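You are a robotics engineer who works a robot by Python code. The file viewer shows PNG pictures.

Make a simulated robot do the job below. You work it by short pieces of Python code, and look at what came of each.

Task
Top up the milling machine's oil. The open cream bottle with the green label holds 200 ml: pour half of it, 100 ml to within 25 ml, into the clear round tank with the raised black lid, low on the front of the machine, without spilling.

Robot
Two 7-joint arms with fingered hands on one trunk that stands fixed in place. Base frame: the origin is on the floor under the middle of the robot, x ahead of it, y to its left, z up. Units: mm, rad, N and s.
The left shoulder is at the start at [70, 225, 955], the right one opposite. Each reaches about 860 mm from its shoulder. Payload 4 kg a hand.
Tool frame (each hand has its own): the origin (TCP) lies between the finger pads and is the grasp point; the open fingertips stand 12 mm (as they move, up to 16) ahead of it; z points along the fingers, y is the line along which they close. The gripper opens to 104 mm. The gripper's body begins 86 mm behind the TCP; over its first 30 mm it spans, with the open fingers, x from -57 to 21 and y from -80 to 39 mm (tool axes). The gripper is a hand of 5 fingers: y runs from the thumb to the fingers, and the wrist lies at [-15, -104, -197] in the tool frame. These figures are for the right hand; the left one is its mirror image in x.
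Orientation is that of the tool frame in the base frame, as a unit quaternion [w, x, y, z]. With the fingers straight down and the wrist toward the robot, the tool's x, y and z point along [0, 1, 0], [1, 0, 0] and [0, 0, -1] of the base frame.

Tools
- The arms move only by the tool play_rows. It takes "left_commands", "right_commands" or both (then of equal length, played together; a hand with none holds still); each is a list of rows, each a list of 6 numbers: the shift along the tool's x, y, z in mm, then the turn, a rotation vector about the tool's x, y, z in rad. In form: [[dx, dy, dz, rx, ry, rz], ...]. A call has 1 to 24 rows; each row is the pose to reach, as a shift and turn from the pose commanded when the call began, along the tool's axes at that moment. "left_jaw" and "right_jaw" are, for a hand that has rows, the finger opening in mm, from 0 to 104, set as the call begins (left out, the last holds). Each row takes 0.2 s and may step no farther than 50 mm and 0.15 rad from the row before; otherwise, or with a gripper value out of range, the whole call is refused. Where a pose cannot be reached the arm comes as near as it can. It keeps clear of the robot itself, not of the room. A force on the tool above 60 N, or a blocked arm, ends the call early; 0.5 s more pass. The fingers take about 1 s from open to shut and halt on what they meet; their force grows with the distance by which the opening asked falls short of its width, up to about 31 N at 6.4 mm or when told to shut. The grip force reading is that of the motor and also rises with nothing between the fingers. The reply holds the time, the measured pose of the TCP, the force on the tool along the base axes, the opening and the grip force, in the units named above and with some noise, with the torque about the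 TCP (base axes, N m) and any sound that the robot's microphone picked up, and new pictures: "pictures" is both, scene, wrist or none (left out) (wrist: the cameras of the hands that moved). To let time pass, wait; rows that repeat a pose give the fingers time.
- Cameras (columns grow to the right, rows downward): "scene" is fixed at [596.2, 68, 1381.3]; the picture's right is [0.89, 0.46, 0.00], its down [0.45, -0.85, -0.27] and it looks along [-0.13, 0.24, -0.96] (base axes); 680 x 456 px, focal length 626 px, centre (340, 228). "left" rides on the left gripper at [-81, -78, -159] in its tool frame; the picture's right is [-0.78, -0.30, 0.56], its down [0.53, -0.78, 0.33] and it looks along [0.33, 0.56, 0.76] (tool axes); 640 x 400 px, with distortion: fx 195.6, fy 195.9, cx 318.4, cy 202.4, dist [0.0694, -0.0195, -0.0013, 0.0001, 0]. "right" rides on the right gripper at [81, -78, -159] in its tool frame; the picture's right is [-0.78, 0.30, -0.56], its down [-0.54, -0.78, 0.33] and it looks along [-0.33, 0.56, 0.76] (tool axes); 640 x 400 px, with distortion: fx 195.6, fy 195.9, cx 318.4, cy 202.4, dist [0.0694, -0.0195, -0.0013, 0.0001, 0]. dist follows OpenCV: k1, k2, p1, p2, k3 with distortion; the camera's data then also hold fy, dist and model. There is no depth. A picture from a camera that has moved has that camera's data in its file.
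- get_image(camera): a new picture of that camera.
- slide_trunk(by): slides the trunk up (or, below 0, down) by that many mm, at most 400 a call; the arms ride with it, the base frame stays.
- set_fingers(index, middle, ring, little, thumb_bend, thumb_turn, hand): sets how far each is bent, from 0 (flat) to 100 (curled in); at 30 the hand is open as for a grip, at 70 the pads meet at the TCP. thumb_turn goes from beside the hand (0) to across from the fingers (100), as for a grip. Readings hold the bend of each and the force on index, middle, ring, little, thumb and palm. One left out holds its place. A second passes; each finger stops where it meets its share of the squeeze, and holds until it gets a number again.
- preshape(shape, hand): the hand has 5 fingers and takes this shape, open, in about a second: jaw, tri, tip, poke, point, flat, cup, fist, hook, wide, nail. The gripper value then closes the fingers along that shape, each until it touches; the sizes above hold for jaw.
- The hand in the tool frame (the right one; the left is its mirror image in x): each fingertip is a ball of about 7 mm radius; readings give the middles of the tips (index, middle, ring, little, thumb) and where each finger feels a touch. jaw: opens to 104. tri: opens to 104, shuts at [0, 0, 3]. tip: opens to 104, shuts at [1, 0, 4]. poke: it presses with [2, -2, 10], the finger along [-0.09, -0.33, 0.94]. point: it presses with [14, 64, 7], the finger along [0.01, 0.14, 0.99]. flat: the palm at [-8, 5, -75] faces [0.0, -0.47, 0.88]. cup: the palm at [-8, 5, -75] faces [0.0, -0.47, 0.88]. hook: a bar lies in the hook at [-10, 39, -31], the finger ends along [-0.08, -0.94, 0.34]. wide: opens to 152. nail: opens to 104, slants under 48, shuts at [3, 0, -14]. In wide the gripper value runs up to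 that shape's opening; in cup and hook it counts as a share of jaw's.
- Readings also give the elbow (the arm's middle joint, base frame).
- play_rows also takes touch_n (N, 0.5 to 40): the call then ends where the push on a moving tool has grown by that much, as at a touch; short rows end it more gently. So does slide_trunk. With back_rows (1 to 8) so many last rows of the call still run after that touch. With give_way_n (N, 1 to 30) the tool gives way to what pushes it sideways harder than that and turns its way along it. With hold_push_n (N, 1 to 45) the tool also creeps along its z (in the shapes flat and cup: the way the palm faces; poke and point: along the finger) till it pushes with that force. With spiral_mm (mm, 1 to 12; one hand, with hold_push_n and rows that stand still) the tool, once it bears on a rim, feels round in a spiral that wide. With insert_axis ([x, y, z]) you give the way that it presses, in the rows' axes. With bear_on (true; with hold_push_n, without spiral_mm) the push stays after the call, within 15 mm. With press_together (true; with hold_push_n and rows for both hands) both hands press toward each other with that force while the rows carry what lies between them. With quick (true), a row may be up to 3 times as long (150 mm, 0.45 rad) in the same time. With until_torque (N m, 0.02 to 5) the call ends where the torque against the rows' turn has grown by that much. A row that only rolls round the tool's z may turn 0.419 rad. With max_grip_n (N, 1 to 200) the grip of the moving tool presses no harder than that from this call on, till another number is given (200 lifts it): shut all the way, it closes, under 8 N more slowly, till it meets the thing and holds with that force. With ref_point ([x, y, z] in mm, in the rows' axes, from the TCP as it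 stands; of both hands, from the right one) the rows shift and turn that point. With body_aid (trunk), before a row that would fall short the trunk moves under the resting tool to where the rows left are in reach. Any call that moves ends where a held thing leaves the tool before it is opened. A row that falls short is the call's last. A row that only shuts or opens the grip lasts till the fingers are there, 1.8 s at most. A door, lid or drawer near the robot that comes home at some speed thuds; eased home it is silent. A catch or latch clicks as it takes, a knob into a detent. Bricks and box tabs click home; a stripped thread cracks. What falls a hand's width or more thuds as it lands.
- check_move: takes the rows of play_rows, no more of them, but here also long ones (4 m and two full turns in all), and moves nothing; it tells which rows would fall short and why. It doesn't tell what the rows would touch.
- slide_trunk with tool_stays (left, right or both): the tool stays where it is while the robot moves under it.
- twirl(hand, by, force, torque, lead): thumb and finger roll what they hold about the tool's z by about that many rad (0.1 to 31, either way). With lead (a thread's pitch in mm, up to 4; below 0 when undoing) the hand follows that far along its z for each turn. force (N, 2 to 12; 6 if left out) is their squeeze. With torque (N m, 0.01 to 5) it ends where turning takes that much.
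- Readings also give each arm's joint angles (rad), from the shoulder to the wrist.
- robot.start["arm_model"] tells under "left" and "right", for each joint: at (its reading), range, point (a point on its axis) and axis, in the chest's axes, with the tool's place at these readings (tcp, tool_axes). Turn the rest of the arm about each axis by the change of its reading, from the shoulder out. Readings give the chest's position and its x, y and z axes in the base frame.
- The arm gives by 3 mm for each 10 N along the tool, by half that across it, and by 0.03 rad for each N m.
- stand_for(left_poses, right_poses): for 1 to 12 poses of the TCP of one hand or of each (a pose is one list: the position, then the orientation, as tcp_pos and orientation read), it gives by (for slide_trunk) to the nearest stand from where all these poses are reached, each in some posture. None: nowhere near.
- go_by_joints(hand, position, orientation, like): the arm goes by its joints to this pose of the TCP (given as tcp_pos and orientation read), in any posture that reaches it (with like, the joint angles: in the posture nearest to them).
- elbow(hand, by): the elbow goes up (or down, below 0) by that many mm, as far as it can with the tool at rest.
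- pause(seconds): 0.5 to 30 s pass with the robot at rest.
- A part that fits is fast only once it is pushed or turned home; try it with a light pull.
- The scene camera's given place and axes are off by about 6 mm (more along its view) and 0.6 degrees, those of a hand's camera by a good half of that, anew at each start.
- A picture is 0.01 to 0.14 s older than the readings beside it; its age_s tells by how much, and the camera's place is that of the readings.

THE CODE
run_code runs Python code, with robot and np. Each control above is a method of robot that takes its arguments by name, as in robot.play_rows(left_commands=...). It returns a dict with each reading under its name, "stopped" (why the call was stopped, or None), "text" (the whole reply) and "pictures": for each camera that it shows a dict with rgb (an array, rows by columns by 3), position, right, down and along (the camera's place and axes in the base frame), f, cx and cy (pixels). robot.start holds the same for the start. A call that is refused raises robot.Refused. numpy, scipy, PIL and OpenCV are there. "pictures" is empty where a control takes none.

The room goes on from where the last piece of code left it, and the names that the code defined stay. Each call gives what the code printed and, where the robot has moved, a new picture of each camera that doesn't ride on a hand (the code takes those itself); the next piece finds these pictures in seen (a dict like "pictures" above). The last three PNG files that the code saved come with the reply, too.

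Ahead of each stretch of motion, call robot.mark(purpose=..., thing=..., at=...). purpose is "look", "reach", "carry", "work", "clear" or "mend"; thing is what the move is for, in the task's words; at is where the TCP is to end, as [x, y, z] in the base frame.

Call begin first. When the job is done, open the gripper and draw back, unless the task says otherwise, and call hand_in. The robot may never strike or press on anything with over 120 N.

Request:
begin()

```text
The code runs in /workdir/runs/start0.
time: 0.0
left_tcp_pos: [396.9, 361.8, 760.6]
left_orientation: [0.001, 0.707, 0.707, 0.0]
left_ft_force: [0.2, -0.3, 0.1]
left_torque: [0.01, 0.04, 0.0]
left_finger_gap: 103.8
left_finger_force: 0.1
left_shape: jaw
left_bend: [30.0, 30.0, 30.0, 30.0, 30.0, 97.0]
left_finger forces: [0.0, 0.0, 0.1, 0.0, 0.0, 0.1]
left_fingertips: [[-5.7, 57.5, 3.4], [11.0, 59.4, 4.1], [28.3, 59.5, -0.1], [42.9, 56.5, -18.6], [0.5, -59.1, 1.6]]
left_joint angles: [0.014, 0.853, 0.424, 2.402, 0.949, -1.77, 0.391]
left_elbow: [91.7, 478.1, 744.4]
right_tcp_pos: [519.2, -18.0, 856.3]
right_orientation: [0.0, 0.708, 0.707, 0.0]
right_ft_force: [0.7, 0.2, 0.1]
right_torque: [-0.02, 0.02, 0.02]
right_finger_gap: 103.8
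right_finger_force: 0.0
right_shape: jaw
right_bend: [30.0, 30.0, 30.0, 30.0, 30.0, 97.0]
right_finger forces: [0.0, 0.1, 0.1, 0.0, 0.1, 0.0]
right_fingertips: [[5.7, 58.3, 3.1], [-11.0, 58.7, 4.2], [-28.3, 59.5, 0.0], [-43.1, 57.2, -18.8], [-0.5, -58.9, 2.4]]
right_joint angles: [1.824, 0.417, -1.539, 1.897, -1.953, 1.562, -1.667]
right_elbow: [369.5, -337.1, 1033.2]
trunk travel left (down, up): [-450.0, 490.0]
chest position: [-0.8, 0.6, 955.4]
chest axes: [[1.0, 0.0004, -0.0001], [-0.0004, 1.0, -0.0001], [0.0001, 0.0001, 1.0]]
at 0 s; pictures: scene
```

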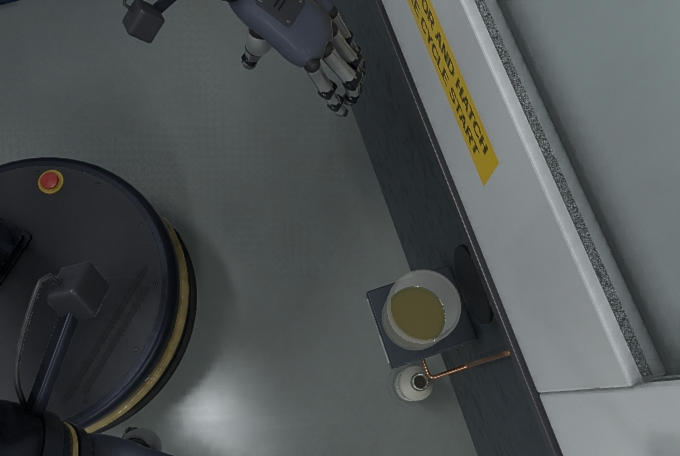

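```python
import numpy as np, cv2
from PIL import Image
print(robot.start.keys())
print(robot.start['arm_model'])
def save(p,name,scale=1):
    im=Image.fromarray(p['rgb'])
    if scale!=1: im=im.resize((int(im.width*scale),int(im.height*scale)),Image.LANCZOS)
    im.save(name)
P={}
for c in ['scene','left','right']:
    r=robot.get_image(camera=c)
    p=r['pictures'][c]; P[c]=p
    print(c,{k:v for k,v in p.items() if k!='rgb'})
    save(p,c+'0.png',2)
```

```text
dict_keys(['stopped', 'text', 'time', 'left_tcp_pos', 'left_orientation', 'left_ft_force', 'left_torque', 'left_finger_gap', 'left_finger_force', 'left_shape', 'left_bend', 'left_finger forces', 'left_fingertips', 'left_joint angles', 'left_elbow', 'right_tcp_pos', 'right_orientation', 'right_ft_force', 'right_torque', 'right_finger_gap', 'right_finger_force', 'right_shape', 'right_bend', 'right_finger forces', 'right_fingertips', 'right_joint angles', 'right_elbow', 'trunk travel left (down, up)', 'chest position', 'chest axes', 'pictures', 'arm_model'])
{'left': {'at': [0.01326, 0.85347, 0.42394, 2.4014, 0.94946, -1.76907, 0.39183], 'range': [[-1.15192, 2.96706], [-0.40143, 2.56563], [-2.56563, 2.56563], [0.03491, 2.51327], [-2.86234, 2.86234], [-2.00713, 2.00713], [-3.00197, 3.00197]], 'point': [[69.9, 154.9, 0.1], [69.9, 224.9, 0.1], [70.8, 299.5, -65.0], [90.9, 479.0, -210.3], [164.5, 456.0, -144.7], [292.1, 377.2, 3.4], [325.2, 377.2, -40.6]], 'axis': [[0.0, -1.0, -0.0001], [0.9999, 0.0, 0.0134], [-0.0088, -0.7537, 0.6572], [0.4206, -0.5991, -0.6814], [-0.6053, 0.3742, -0.7026], [-0.3047, -0.9243, -0.2298], [-0.6018, -0.0002, 0.7987]], 'slides': [False, False, False, False, False, False, False], 'tcp': [396.5, 362.2, -193.9], 'tool_axes': [[-0.0003, 1.0, 0.0], [1.0, 0.0003, -0.0001], [-0.0001, 0.0, -1.0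]]}, 'right': {'at': [1.82369, 0.41661, -1.54008, 1.89665, -1.95215, 1.56277, -1.66592], 'range': [[-1.15192, 2.96706], [-0.40143, 2.56563], [-2.56563, 2.56563], [0.03491, 2.51327], [-2.86234, 2.86234], [-2.00713, 2.00713], [-3.00197, 3.00197]], 'point': [[69.9, -155.1, 0.1], [69.9, -225.1, 0.0], [157.5, -265.2, 22.7], [369.7, -340.4, 78.2], [396.9, -243.5, 88.4], [413.9, -33.6, 99.1], [447.0, -33.6, 55.2]], 'axis': [[0.0, -1.0, -0.0001], [0.2503, 0.0001, -0.9682], [0.8854, -0.4047, 0.2288], [-0.2622, -0.0282, 0.9646], [0.0804, 0.9955, 0.051], [-0.795, 0.0949, -0.5992], [0.602, 0.0004, -0.7985]], 'slides': [False, False, False, False, False, False, False], 'tcp': [518.3, -18.5, -98.1], 'tool_axes': [[-0.0003, 1.0, 0.0002], [1.0, 0.0003, 0.0002], [0.0002, 0.0002, -1.0]]}}
scene {'position': array([ 596.2,   68. , 1381.3]), 'right': array([0.8865, 0.4628, 0.    ]), 'down': array([ 0.4455, -0.8533, -0.2708]), 'along': array([-0.1253,  0.2401, -0.9626]), 'f': 626.4, 'cx': 340.0, 'cy': 228.0, 'age_s': 0.098}
left {'position': array([318.8, 281.8, 919. ]), 'right': array([-0.2948, -0.777 , -0.5562]), 'down': array([-0.7782,  0.5329, -0.332 ]), 'along': array([ 0.5545,  0.3349, -0.7618]), 'f': 195.6, 'cx': 318.4, 'cy': 202.4, 'fy': 195.9, 'dist': array([ 0.0694, -0.0195, -0.0013,  0.0001,  0.    ]), 'model': 'radial', 'age_s': 0.016}
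right {'position': array([ 438.2,   62.2, 1015.5]), 'right': array([ 0.2951, -0.7761,  0.5574]), 'down': array([-0.7765, -0.5347, -0.3335]), 'along': array([ 0.5568, -0.3344, -0.7604]), 'f': 195.6, 'cx': 318.4, 'cy': 202.4, 'fy': 195.9, 'dist': array([ 0.0694, -0.0195, -0.0013,  0.0001,  0.    ]), 'model': 'radial', 'age_s': 0.014}
at 0 s; pictures: scene0.png, left0.png, right0.png
```

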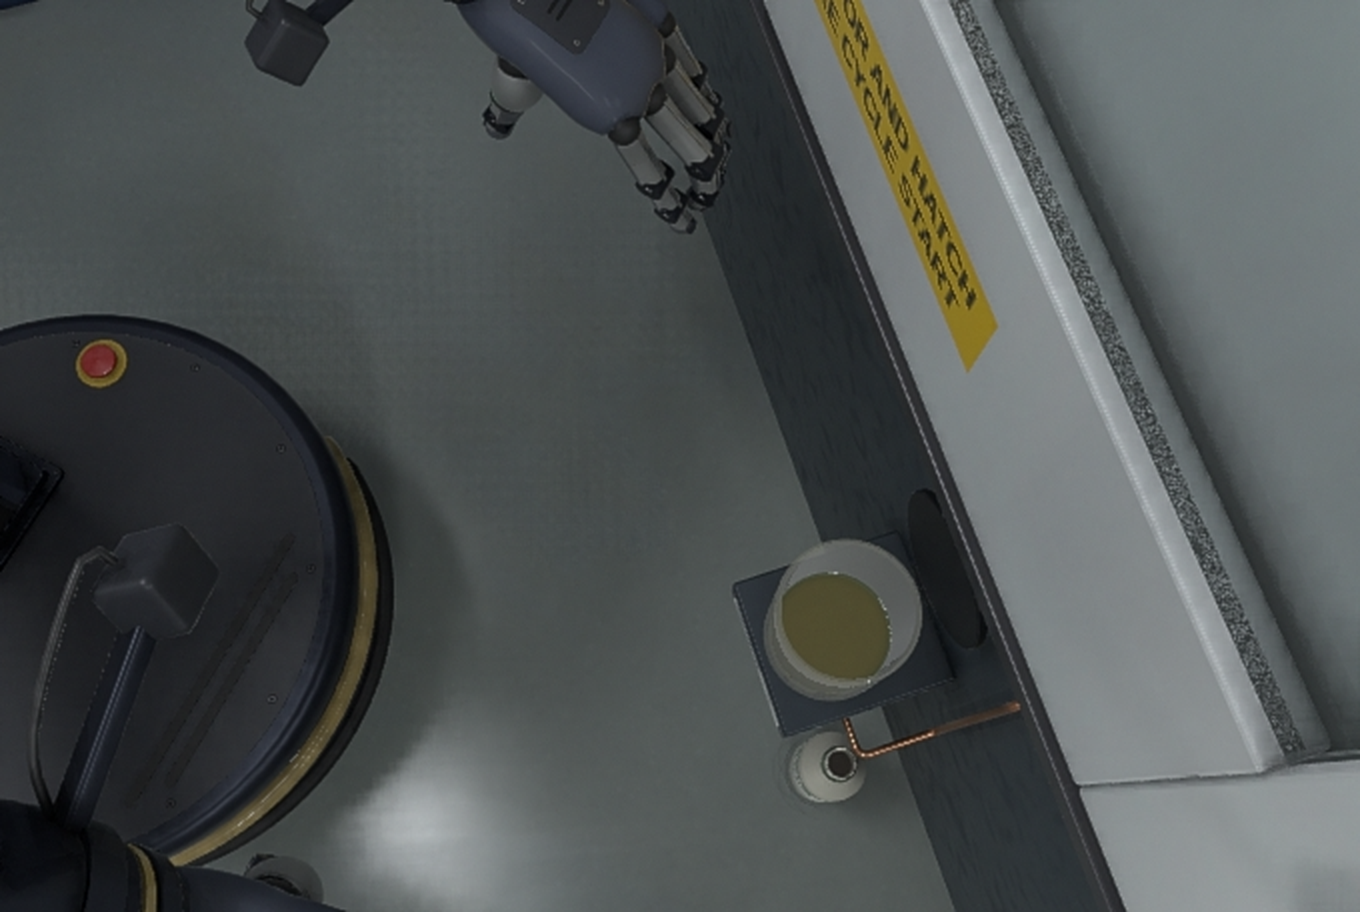

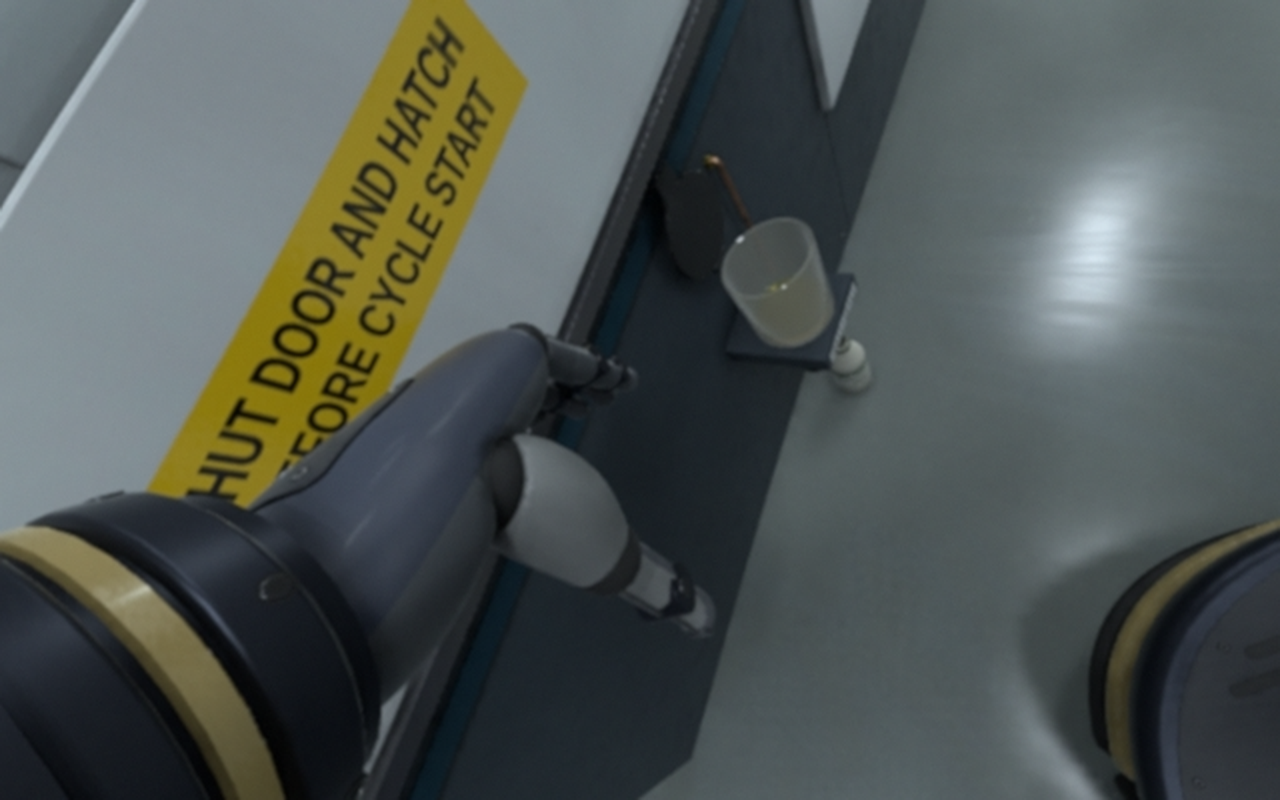

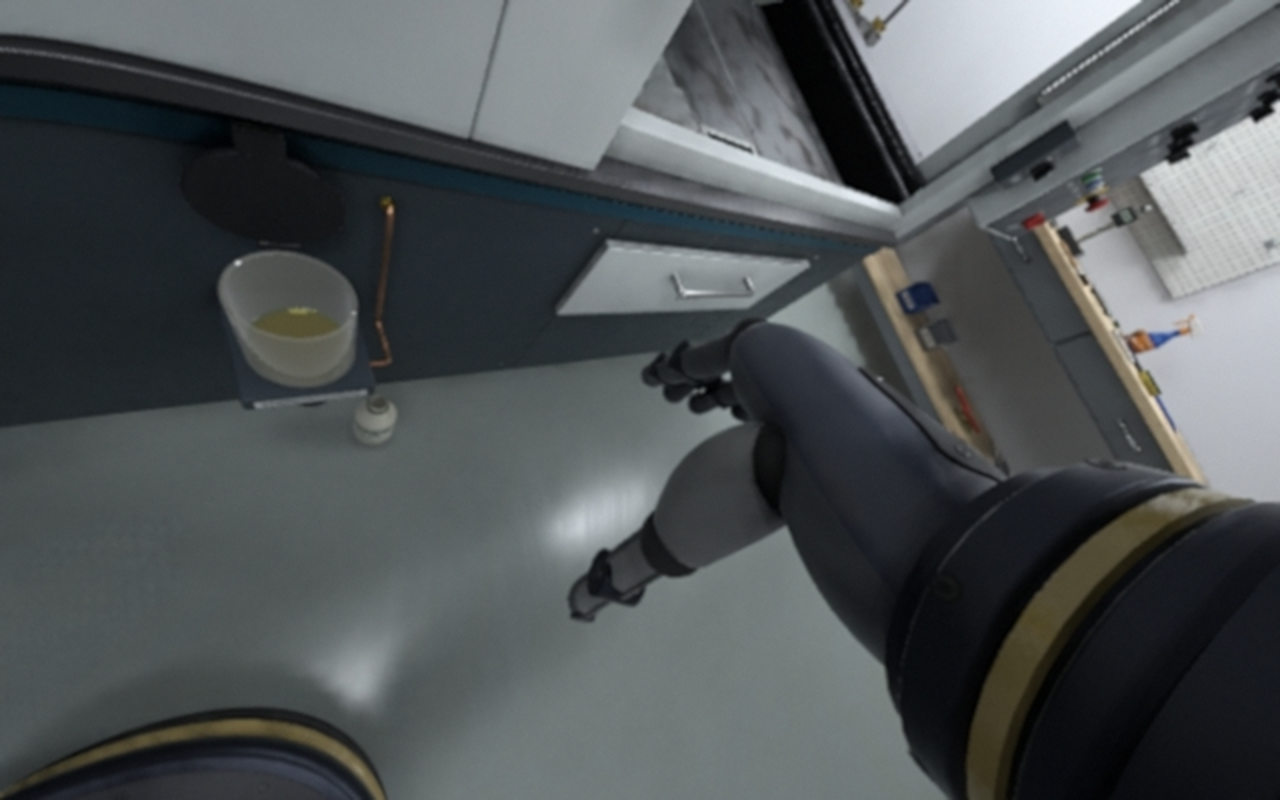

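```python
def crop(p,box,scale,name,gain=1.0,grid=None):
    x0,y0,x1,y1=box
    a=p['rgb'][y0:y1,x0:x1].astype(float)*gain
    a=np.clip(a,0,255).astype(np.uint8)
    im=cv2.resize(a,None,fx=scale,fy=scale,interpolation=cv2.INTER_CUBIC)
    if grid:
        for x in range((x0//grid+1)*grid,x1,grid):
            X=int((x-x0+0.5)*scale); cv2.line(im,(X,0),(X,8),(255,255,0),1); cv2.putText(im,str(x),(X-12,20),cv2.FONT_HERSHEY_SIMPLEX,0.4,(255,255,0),1)
        for y in range((y0//grid+1)*grid,y1,grid):
            Y=int((y-y0+0.5)*scale); cv2.line(im,(0,Y),(8,Y),(255,255,0),1); cv2.putText(im,str(y),(10,Y+4),cv2.FONT_HERSHEY_SIMPLEX,0.4,(255,255,0),1)
    Image.fromarray(im).save(name)
def avg(c,n=6):
    ps=[robot.get_image(camera=c)['pictures'][c] for i in range(n)]
    p=dict(ps[0]); p['rgb']=np.mean([q['rgb'].astype(float) for q in ps],0).round().astype(np.uint8)
    for k in ['position','right','down','along']: p[k]=np.mean([q[k] for q in ps],0)
    return p
for c in P: P[c]=avg(c)
crop(P['scene'],(350,230,530,420),5,'a.png',1.6,10)
crop(P['left'],(320,60,460,210),6,'b.png',1.6,10)
crop(P['right'],(80,50,230,235),5,'c.png',1.6,10)
```

```text
at 0 s; pictures: a.png, b.png, c.png
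```

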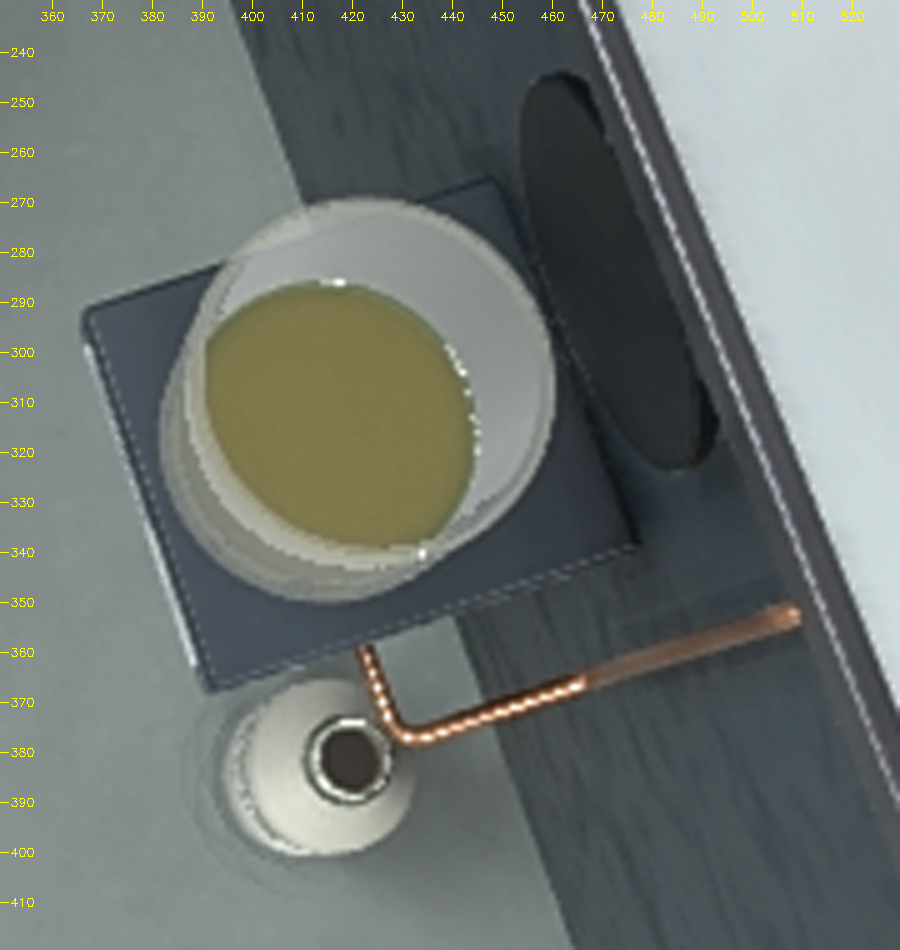

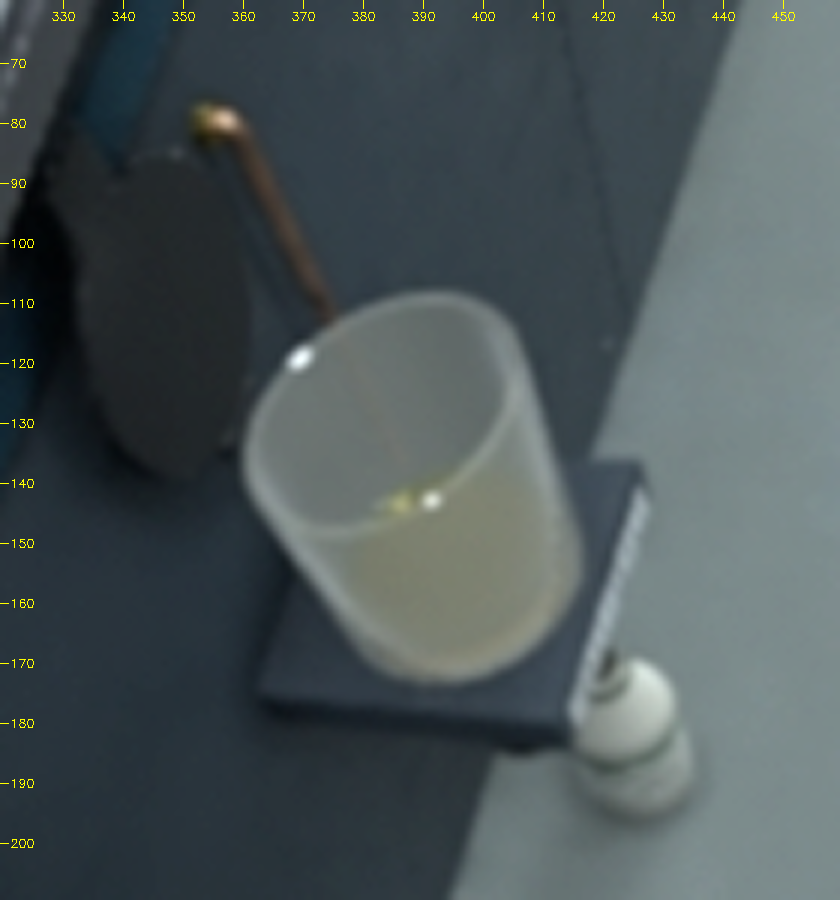

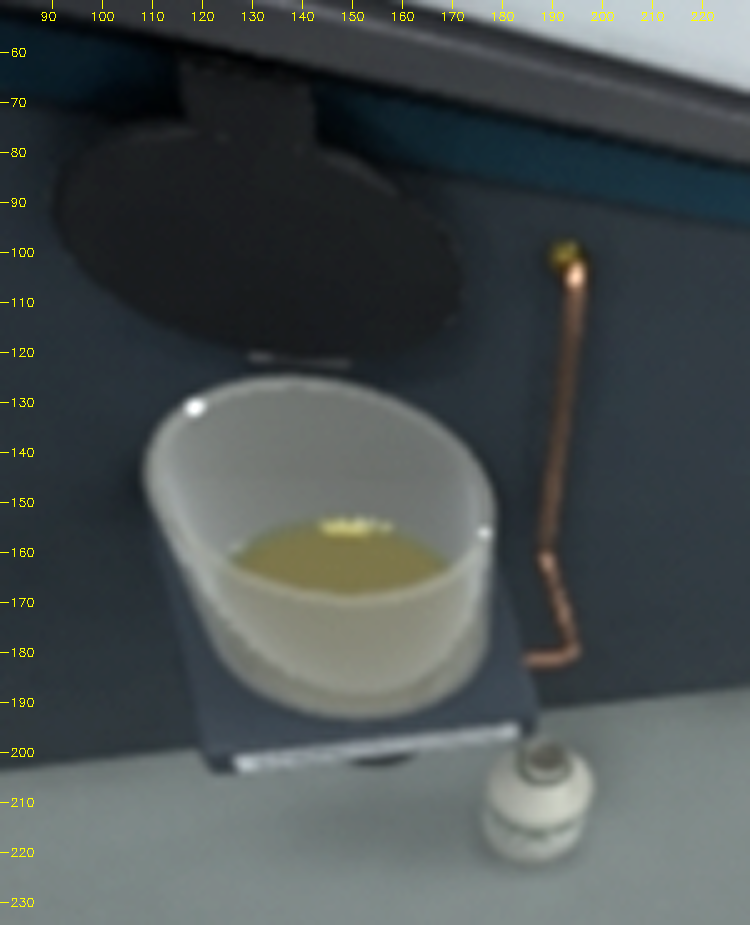

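```python
def ray(p,u,v):
    if 'dist' in p:
        K=np.array([[p['f'],0,p['cx']],[0,p['fy'],p['cy']],[0,0,1]])
        x,y=cv2.undistortPointsIter(np.array([[[u,v]]],float),K,np.array(p['dist']),None,None,(cv2.TERM_CRITERIA_COUNT|cv2.TERM_CRITERIA_EPS,100,1e-9))[0,0]
    else: x=(u-p['cx'])/p['f']; y=(v-p['cy'])/p['f']
    d=x*np.array(p['right'])+y*np.array(p['down'])+np.array(p['along'])
    return np.array(p['position']),d/np.linalg.norm(d)
def proj(p,X):
    X=np.atleast_2d(X)-p['position']
    c=np.c_[X@p['right'],X@p['down'],X@p['along']]
    x=c[:,0]/c[:,2]; y=c[:,1]/c[:,2]
    if 'dist' in p:
        k1,k2,p1,p2,k3=p['dist']; r2=x*x+y*y; s=1+k1*r2+k2*r2*r2+k3*r2**3
        x,y=x*s+2*p1*x*y+p2*(r2+2*x*x), y*s+p1*(r2+2*y*y)+2*p2*x*y
        return np.c_[p['f']*x+p['cx'],p['fy']*y+p['cy']]
    return np.c_[p['f']*x+p['cx'],p['f']*y+p['cy']]
def tri(obs):
    A=np.zeros((3,3));b=np.zeros(3);rs=[]
    for p,u,v in obs:
        o,d=ray(p,u,v);M=np.eye(3)-np.outer(d,d);A+=M;b+=M@o;rs.append((o,d))
    X=np.linalg.solve(A,b)
    return X.round(1),[round(float(np.linalg.norm(np.cross(X-o,d))),1) for o,d in rs]
def onz(p,u,v,z):
    o,d=ray(p,u,v); return (o+d*(z-o[2])/d[2]).round(1)
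S,L,R=P['scene'],P['left'],P['right']
print('shelf f+y',tri([(S,366.5,292),(L,414.5,179),(R,121.5,200.5)]))
print('shelf f-y',tri([(S,391,367.5),(L,426,136.5),(R,187,193.5)]))
print('shelf b+y',tri([(S,448,265.5),(L,362.5,175)]))
print('mouth',tri([(S,419.5,381.5),(L,420.5,170.5),(R,188.5,201.5)]))
print('pipe elbow',tri([(S,431,377),(R,194.5,180.5)]))
print('pipe top',tri([(S,508,352.5),(R,194.5,104),(L,357,79.5)]))
print('pipe bend2',tri([(S,466,366),(R,189,160.5)]))
print('rim ctr',tri([(S,423.5,306),(R,143.5,147),(L,383,128.5)]))
print('floor line',onz(S,396,230,0),onz(S,464,419,0),onz(R,80,203.5,0),onz(R,229,187.5,0),onz(L,443,60,0),onz(L,395,209,0))
print('bottle base',onz(R,186.5,214,0),onz(L,425.5,187,0))
```

```text
shelf f+y (array([555.9, 234.4, 458.8]), [5.7, 3.3, 6.9])
shelf f-y (array([638. , 155.1, 454.2]), [7.6, 1.5, 6.6])
shelf b+y (array([648.5, 326.5, 452.4]), [3.4, 3.4])
mouth (array([704.7, 177.1, 200. ]), [6.5, 4.7, 9.1])
pipe elbow (array([698. , 171.6, 413.1]), [5.4, 5.4])
pipe top (array([744.8, 219.3, 629.4]), [7.2, 6.3, 2.1])
pipe bend2 (array([734.9, 209.7, 429.3]), [6.8, 6.8])
rim ctr (array([632.9, 233.8, 578.2]), [8.4, 8.6, 2.5])
floor line [532.2 467.6   0. ] [842.1 162.5   0. ] [590.9 464.3   0. ] [934.  119.3   0. ] [1285.  -254.1    0. ] [703.8 329.7   0. ]
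bottle base [719.6 190.2   0. ] [723.5 172.2   0. ]
at 0 s; pictures: none, as the robot has not moved
```

```python
from scipy.spatial.transform import Rotation as Rot
def Rq(q): return Rot.from_quat([q[1],q[2],q[3],q[0]]).as_matrix()
def qR(M):
    x,y,z,w=Rot.from_matrix(M).as_quat(); return [float(w),float(x),float(y),float(z)]
st=robot.start
def tips(st,h): return np.array(st[h+'_tcp_pos'])+np.array(st[h+'_fingertips'])@Rq(st[h+'_orientation']).T
def overlay(p,box,scale,name,pts=(),lines=(),gain=1.6,grid=10):
    crop(p,box,scale,name,gain,grid)
    im=np.array(Image.open(name))
    def T(uv): return ((uv-np.array(box[:2])+0.5)*scale-0.5)
    for X in pts:
        u=T(proj(p,X))[0]; cv2.circle(im,(int(u[0]),int(u[1])),3,(255,0,0),-1)
    for Ls in lines:
        u=T(proj(p,Ls)); cv2.polylines(im,[(u*16).astype(np.int32)],False,(255,0,0),1,cv2.LINE_AA,4)
    Image.fromarray(im).save(name)
def ball(p,X,r):
    d=X-p['position']; d/=np.linalg.norm(d); a=np.cross(d,[0.1,0.2,1]); a/=np.linalg.norm(a); b=np.cross(d,a)
    t=np.linspace(0,2*np.pi,40)[:,None]; return X+r*(a*np.cos(t)+b*np.sin(t))
overlay(S,(220,10,390,130),7,'a.png',lines=[ball(S,X,7) for X in tips(st,'left')])
overlay(L,(250,150,380,330),5,'b.png',lines=[ball(L,X,7) for X in tips(st,'left')],gain=2)
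overlay(R,(260,150,390,330),5,'c.png',lines=[ball(R,X,7) for X in tips(st,'right')],gain=2)
print(proj(S,tips(st,'right')))
```

```text
[[271.45498236 487.1211569 ]
 [261.54914164 507.58635336]
 [250.64395359 530.64506176]
 [234.32341428 553.61312759]
 [140.54138029 421.92243566]]
at 0 s; pictures: a.png, b.png, c.png
```

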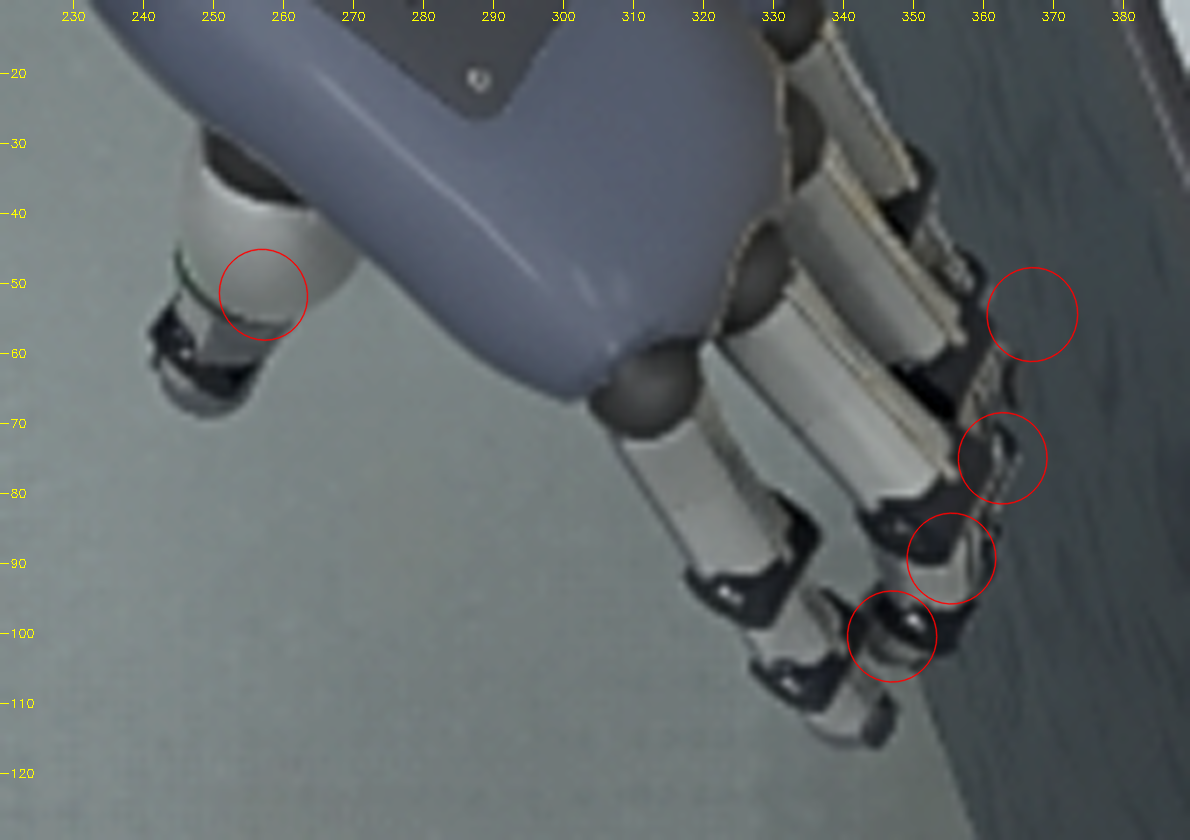

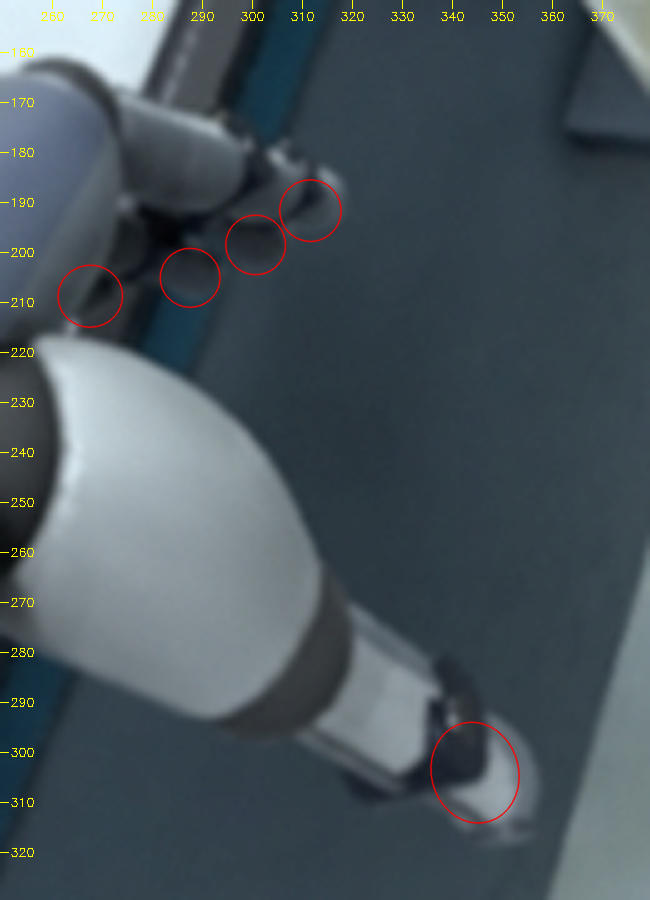

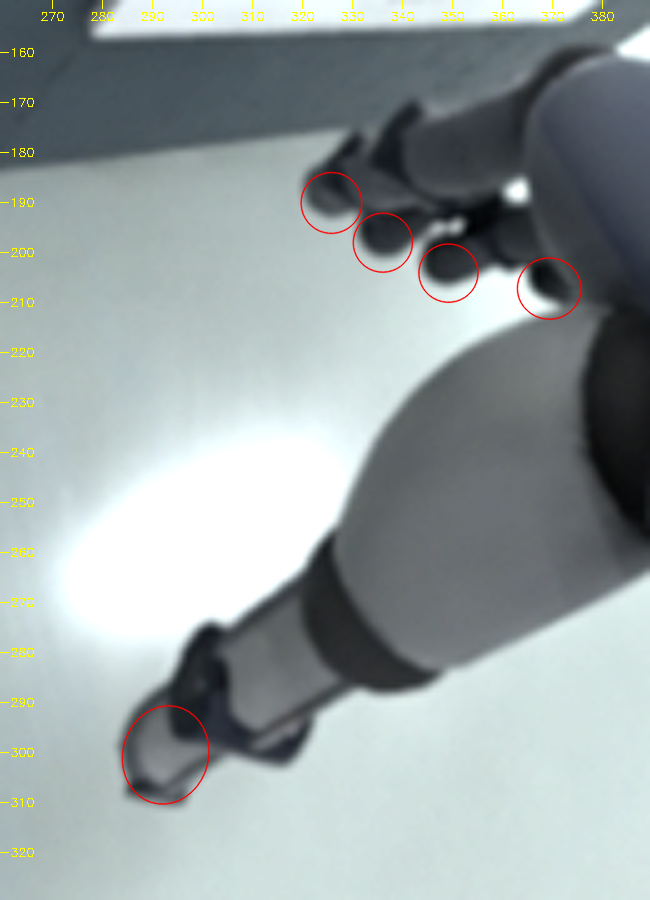

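```python
overlay(S,(100,400,200,456),8,'a.png',lines=[ball(S,X,7) for X in tips(st,'right')])
crop(S,(400,0,680,456),3,'b.png',1.3,20)
crop(R,(0,0,460,240),3,'c.png',1.3,20)
```

```text
at 0 s; pictures: a.png, b.png, c.png
```

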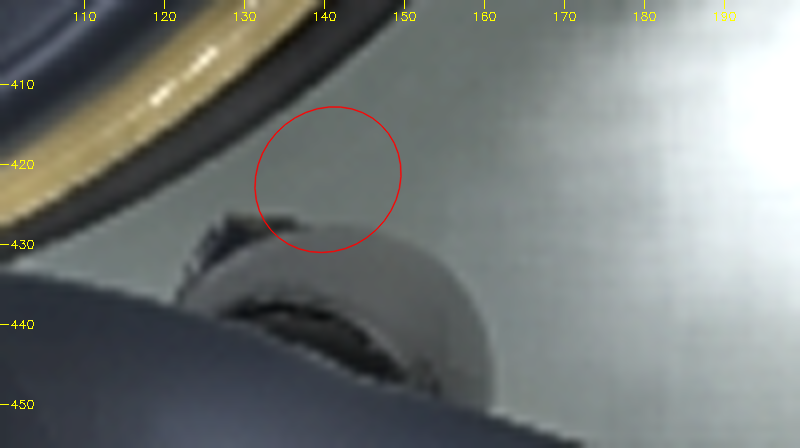

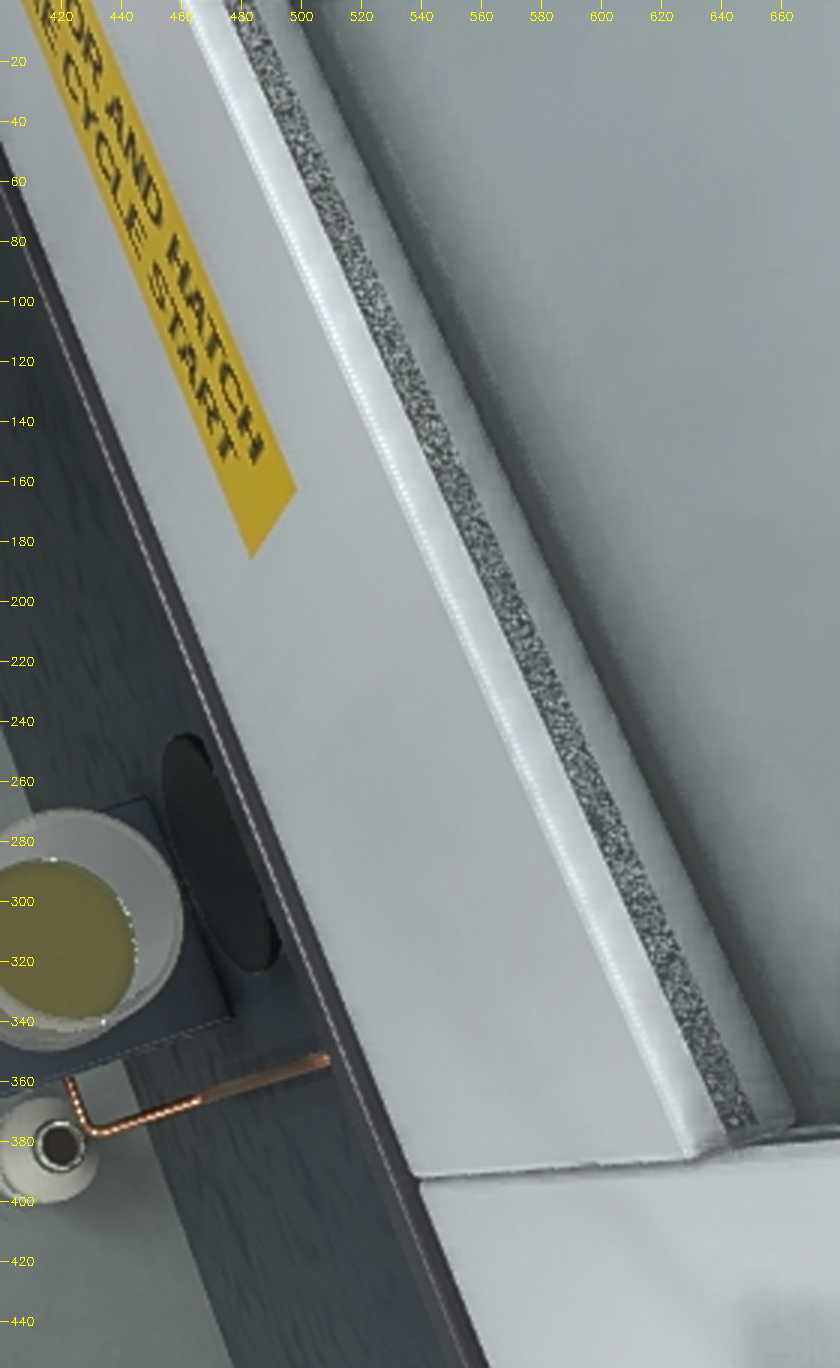

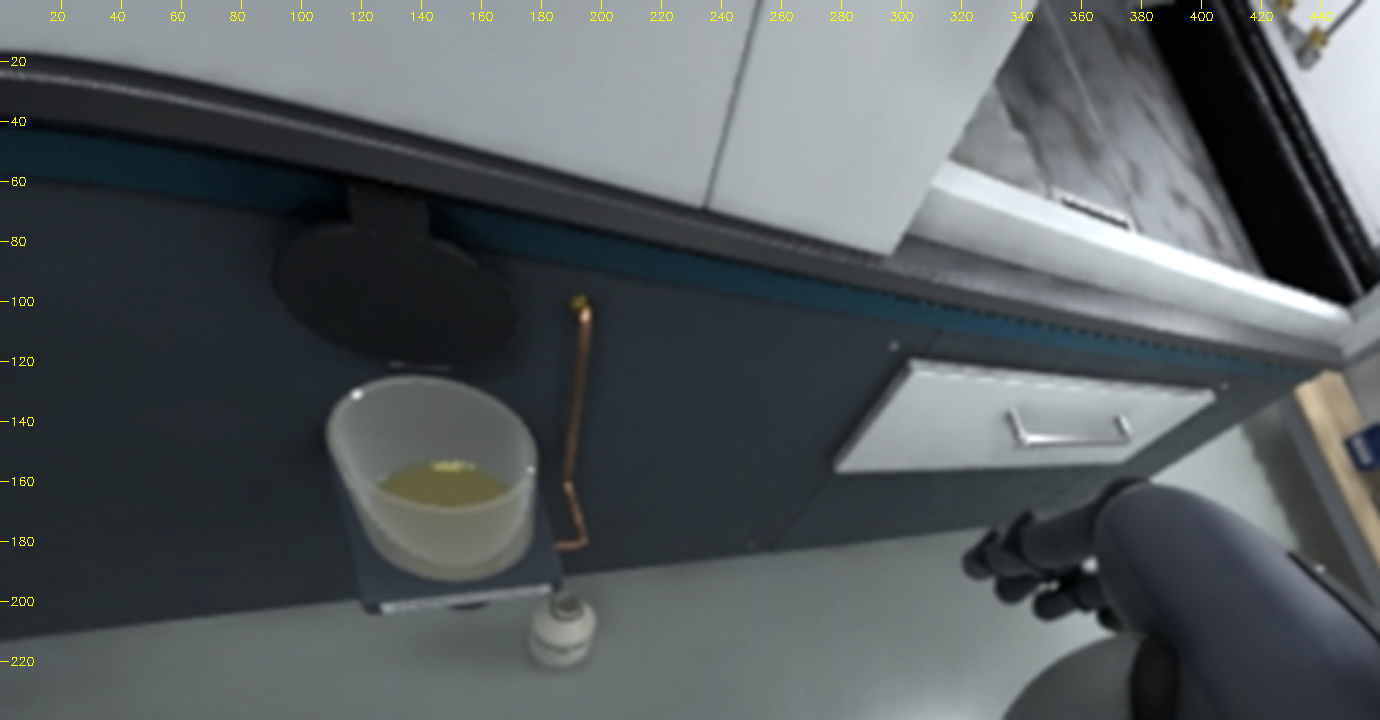

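```python
crop(L,(180,0,500,400),3,'a.png',1.4,20)
crop(L,(405,160,445,205),18,'b.png',1.5,5)
crop(R,(168,188,208,230),18,'c.png',1.3,5)
```

```text
at 0 s; pictures: a.png, b.png, c.png
```

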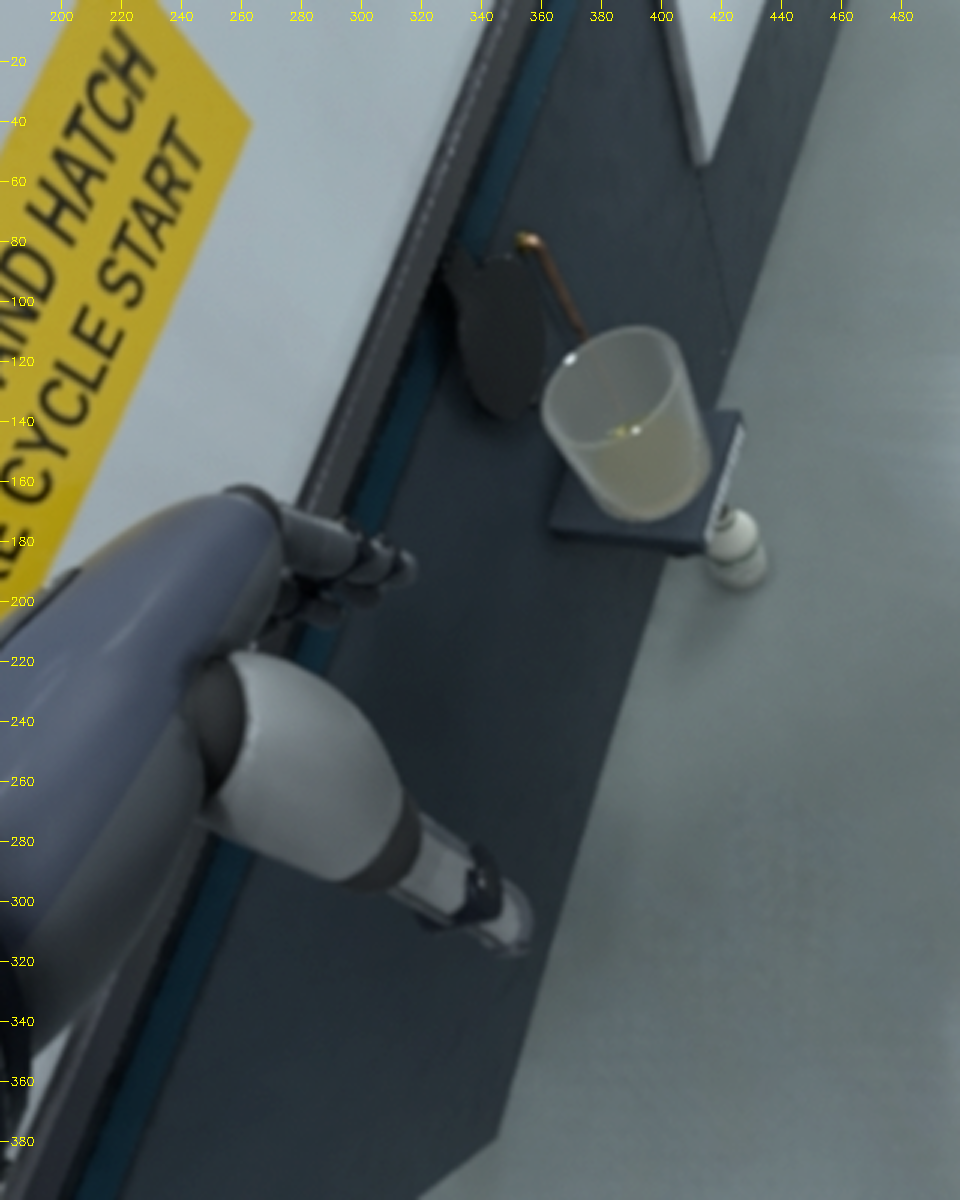

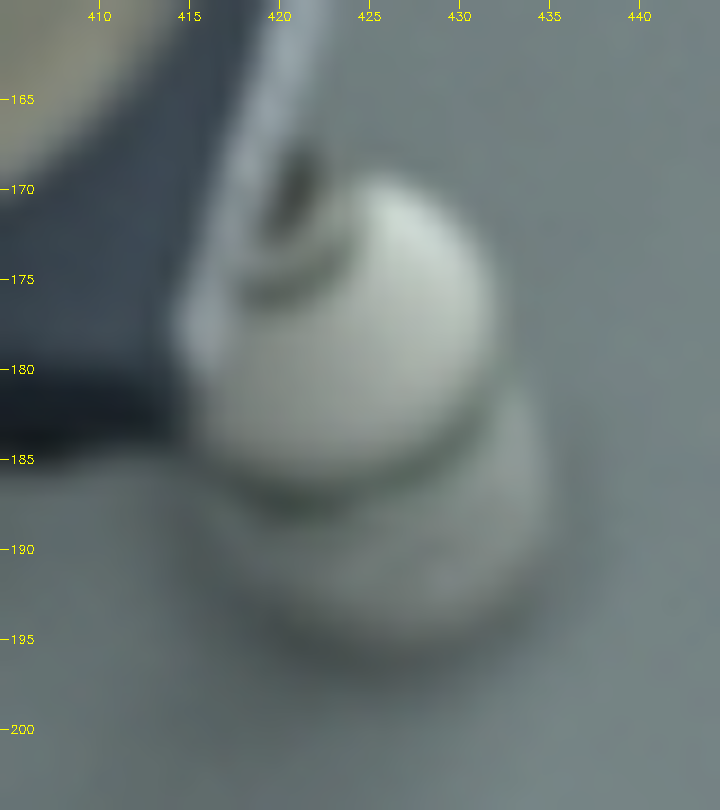

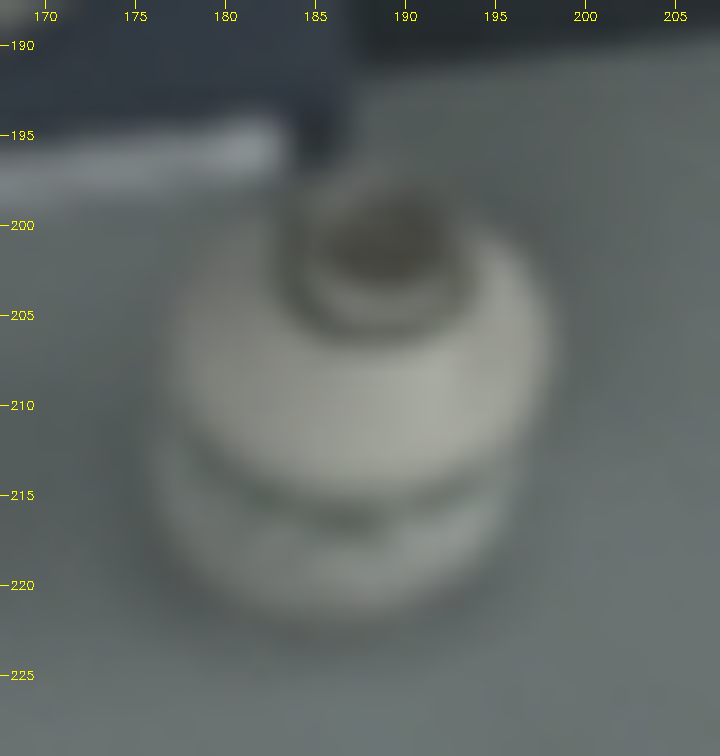

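```python
from scipy.optimize import least_squares
def adj(p,e):
    # e: rotvec and shift in camera axes
    M=np.c_[p['right'],p['down'],p['along']]
    U,_,Vt=np.linalg.svd(M); M=U@Vt
    M2=M@Rot.from_rotvec(e[:3]).as_matrix()
    q=dict(p); q['right'],q['down'],q['along']=M2.T; q['position']=np.array(p['position'])+M@e[3:6]
    return q
def circ(c,r,n=120):
    t=np.linspace(0,2*np.pi,n); return np.c_[c[0]+r*np.cos(t),c[1]+r*np.sin(t),np.full(n,c[2])]
def dpoly(uv,Q):
    a=Q[:-1];b=Q[1:];d=b-a;out=[]
    for x in np.atleast_2d(uv):
        t=np.clip(((x-a)*d).sum(1)/((d*d).sum(1)+1e-12),0,1); e=x-(a+t[:,None]*d); n=np.hypot(*e.T); i=n.argmin()
        out.append(n[i]*np.sign(d[i,0]*e[i,1]-d[i,1]*e[i,0]))
    return np.array(out)
def cp(box0,s,pts): return np.array(pts)/s+np.array(box0)-0.5
rimS=cp((350,230),5,[(365,196),(460,222),(535,297),(556,375),(530,470),(450,548),(370,570),(270,545),(200,465),(184,385),(205,295),(275,222)])
rimL=cp((320,60),6,[(435,291),(500,311),(523,370),(492,455),(430,508),(330,539),(265,515),(243,455),(275,385),(350,316)])
rimR=cp((80,50),5,[(300,376),(400,398),(470,450),(496,520),(455,580),(350,604),(240,580),(165,525),(144,470),(175,415),(230,386)])
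floorS=np.array([(396,230),(409.5,270),(440,353),(464,419),(477,455)])
floorL=np.array([(443,60),(424,118),(395,209),(460,0.5),(368,295),(345,378)])
floorR=np.array([(0.5,212.5),(80,203.3),(229,187.2),(320,175.5)])
freeP={'sign':[(0,483.3,186),(1,263.8,40.8)],'seam':[(0,539,392),(2,234.5,69)],'ptop':[(0,508,352.5),(2,194.5,104),(1,357,79.5)],
 'pel':[(0,431,377),(2,194.5,180.5)],'pb2':[(0,466,366),(2,189,160.5)],'drw':[(1,415,55),(2,278.5,157)]}
X0={k:tri([([S,L,R][c],u,v) for c,u,v in o])[0] for k,o in freeP.items()}
tl=tips(st,'left');tr=tips(st,'right')
def unpack(x):
    cams=[adj(p,x[6*i:6*i+6]) for i,p in enumerate([S,L,R])]
    return cams,x[18:]
def res(x):
    cams,y=unpack(x); r=[]
    for i in range(3):
        sr,sp=(0.6,6) if i==0 else (0.35,3.5)
        r+=list(x[6*i:6*i+3]/np.radians(sr)*1.3)+list(x[6*i+3:6*i+6]/sp*1.3)
    th,wd,u0,u1,dep,zs,tx,ty,tz,trad,bx,by,bz=y[:13]
    U=np.array([np.cos(th),np.sin(th),0]);N=np.array([np.sin(th),-np.cos(th),0])
    W=lambda u,n,z:U*u+N*(n-wd)+np.array([0,0,z])
    def pt(c,X,u,v,s=0.7): r.extend((proj(cams[c],X)[0]-[u,v])/s)
    pt(0,W(u0,dep,zs),366.3,291.7);pt(1,W(u0,dep,zs),414,179.5,1);pt(2,W(u0,dep,zs),120.5,200.5,1)
    pt(0,W(u1,dep,zs),391,367.8);pt(1,W(u1,dep,zs),426,136.5,1);pt(2,W(u1,dep,zs),186.5,193,1)
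    pt(0,W(u0,0,zs),448.3,265.3);pt(1,W(u0,0,zs),362.5,175,1);pt(0,W(u1,0,zs),477,338.5)
    for c,pp in enumerate([rimS,rimL,rimR]): r.extend(dpoly(pp,proj(cams[c],circ((tx,ty,tz),trad)))/0.8)
    for c,pp in enumerate([floorS,floorL,floorR]):
        ln=np.array([W(u,y[13],0) for u in np.linspace(-800,1200,80)]); r.extend(dpoly(pp,proj(cams[c],ln))/0.8)
    pt(0,[bx,by,bz],419.4,381.4,0.4);pt(1,[bx,by,bz],419.5,170,1);pt(2,[bx,by,bz],189,201,0.5)
    pt(1,[bx,by,0],425.5,186.5,1);pt(2,[bx,by,0],186,213,1)
    for j,(k,o) in enumerate(freeP.items()):
        for c,u,v in o: pt(c,y[14+3*j:17+3*j],u,v,0.9)
    pt(0,tl[4],249.5,61.5,1.5);pt(0,tl[0],340.5,110,1.5)
    pt(1,tl[0],312.5,189.5,1.5);pt(1,tl[1],301,197,1.5);pt(1,tl[2],287.5,204.5,1.5);pt(1,tl[4],347.5,304,2.5)
    pt(2,tr[0],325.5,187.5,1.5);pt(2,tr[1],336,195.5,1.5);pt(2,tr[2],349,201.5,1.5);pt(2,tr[4],292.5,298.5,2.5)
    return np.array(r)
x0=np.r_[np.zeros(18),-0.78,690,230,345,130,455,633,234,578,47,705,177,180,0,np.concatenate([X0[k] for k in freeP])]
sol=least_squares(res,x0,x_scale=np.r_[[.01]*3,[5]*3,[.01]*3,[5]*3,[.01]*3,[5]*3,.01,[5]*(len(x0)-19)])
x=sol.x;np.set_printoptions(suppress=True,precision=2,linewidth=150)
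cov=np.linalg.inv(sol.jac.T@sol.jac);sd=np.sqrt(np.diag(cov))
print('cost',sol.cost,len(sol.fun))
for i in range(3): print(np.degrees(x[6*i:6*i+3]),x[6*i+3:6*i+6])
for n,v,s in zip('th wd u0 u1 dep zs tx ty tz trad bx by bz plinth'.split(),x[18:],sd[18:]): print(n,round(v,3),round(s,3))
th,wd=x[18:20];U=np.array([np.cos(th),np.sin(th),0]);N=np.array([np.sin(th),-np.cos(th),0])
def M(X): X=np.array(X); return np.array([X@U,X@N+wd,X[2]])
for j,k in enumerate(freeP): print(k,x[32+3*j:35+3*j],M(x[32+3*j:35+3*j]))
print('tank',M(x[24:27]),'bottle',M(x[28:31]))
print(sol.fun.round(1))
E=[x[0:6],x[6:12],x[12:18]]
```

```text
cost 303.84335622044136 140
[1.3  0.49 1.25] [0.35 3.35 7.32]
[-3.22 -0.51  2.09] [ 0.83 -9.26  4.93]
[-1.4  -1.06 -0.31] [2.24 0.39 2.27]
th -0.812 0.003
wd 713.932 2.157
u0 192.85 2.141
u1 313.032 2.417
dep 137.666 1.22
zs 414.84 3.87
tx 633.86 1.575
ty 247.446 1.22
tz 547.833 2.307
trad 49.656 0.333
bx 704.985 2.758
by 199.315 2.265
bz 127.184 7.861
plinth -16.021 1.929
sign [626.2  315.05 820.15] [202.09  42.71 820.15]
seam [763.16 178.08 734.3 ] [395.72  37.53 734.3 ]
ptop [748.5  230.49 598.06] [347.6   12.11 598.06]
pel [700.2  188.83 353.49] [344.61  75.82 353.49]
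pb2 [740.78 227.93 369.78] [344.15  19.47 369.78]
drw [994.3   12.61 314.42] [674.82 -16.41 314.42]
tank [256.43  83.65 547.83] bottle [340.29  65.14 127.18]
[  2.8   1.1   2.7   0.1   0.7   1.6 -11.9  -1.9   7.8   0.3  -3.4   1.8  -5.2  -3.9  -1.2   0.8   0.1   0.8  -0.5  -0.3  -1.7   1.2  -0.5  -0.6
  -0.5  -1.1   1.   -0.6  -0.7   0.3   1.4   0.9   0.1  -0.5  -0.6   1.6  -0.    0.    0.4  -0.2  -1.7  -0.9   0.9   2.4   1.5  -0.1  -0.8  -0.8
  -1.5  -0.8  -0.5  -0.   -0.6  -0.4   0.2   0.5  -1.3  -1.5   1.1   1.4   0.8   0.6  -0.2  -1.   -1.   -0.    1.    0.4   0.5   1.1   1.8   0.2
  -0.7  -1.1  -2.2  -1.5  -0.4 -11.8  -1.1   0.4   1.7   0.6  -1.1  -3.8  -1.4  -0.1  -0.1  -1.2  -2.   -0.8  -0.8  -6.2   0.8  -3.2  -0.6   1.4
  -1.8   0.7   0.   -0.    0.    0.    1.1  -1.1  -0.4   2.6  -0.   -1.4  -0.2   0.8  -1.2  -0.5   0.   -0.1   0.2   0.1  -0.6  -0.2  -0.    0.8
  -1.5   1.5  -1.3   0.5  -0.2  -0.4   0.2  -0.6   0.5  -0.9   0.7  -0.2   1.4  -1.8   1.4  -1.7   1.5  -1.5   0.3  -1.5]
at 0 s; pictures: none, as the robot has not moved
```

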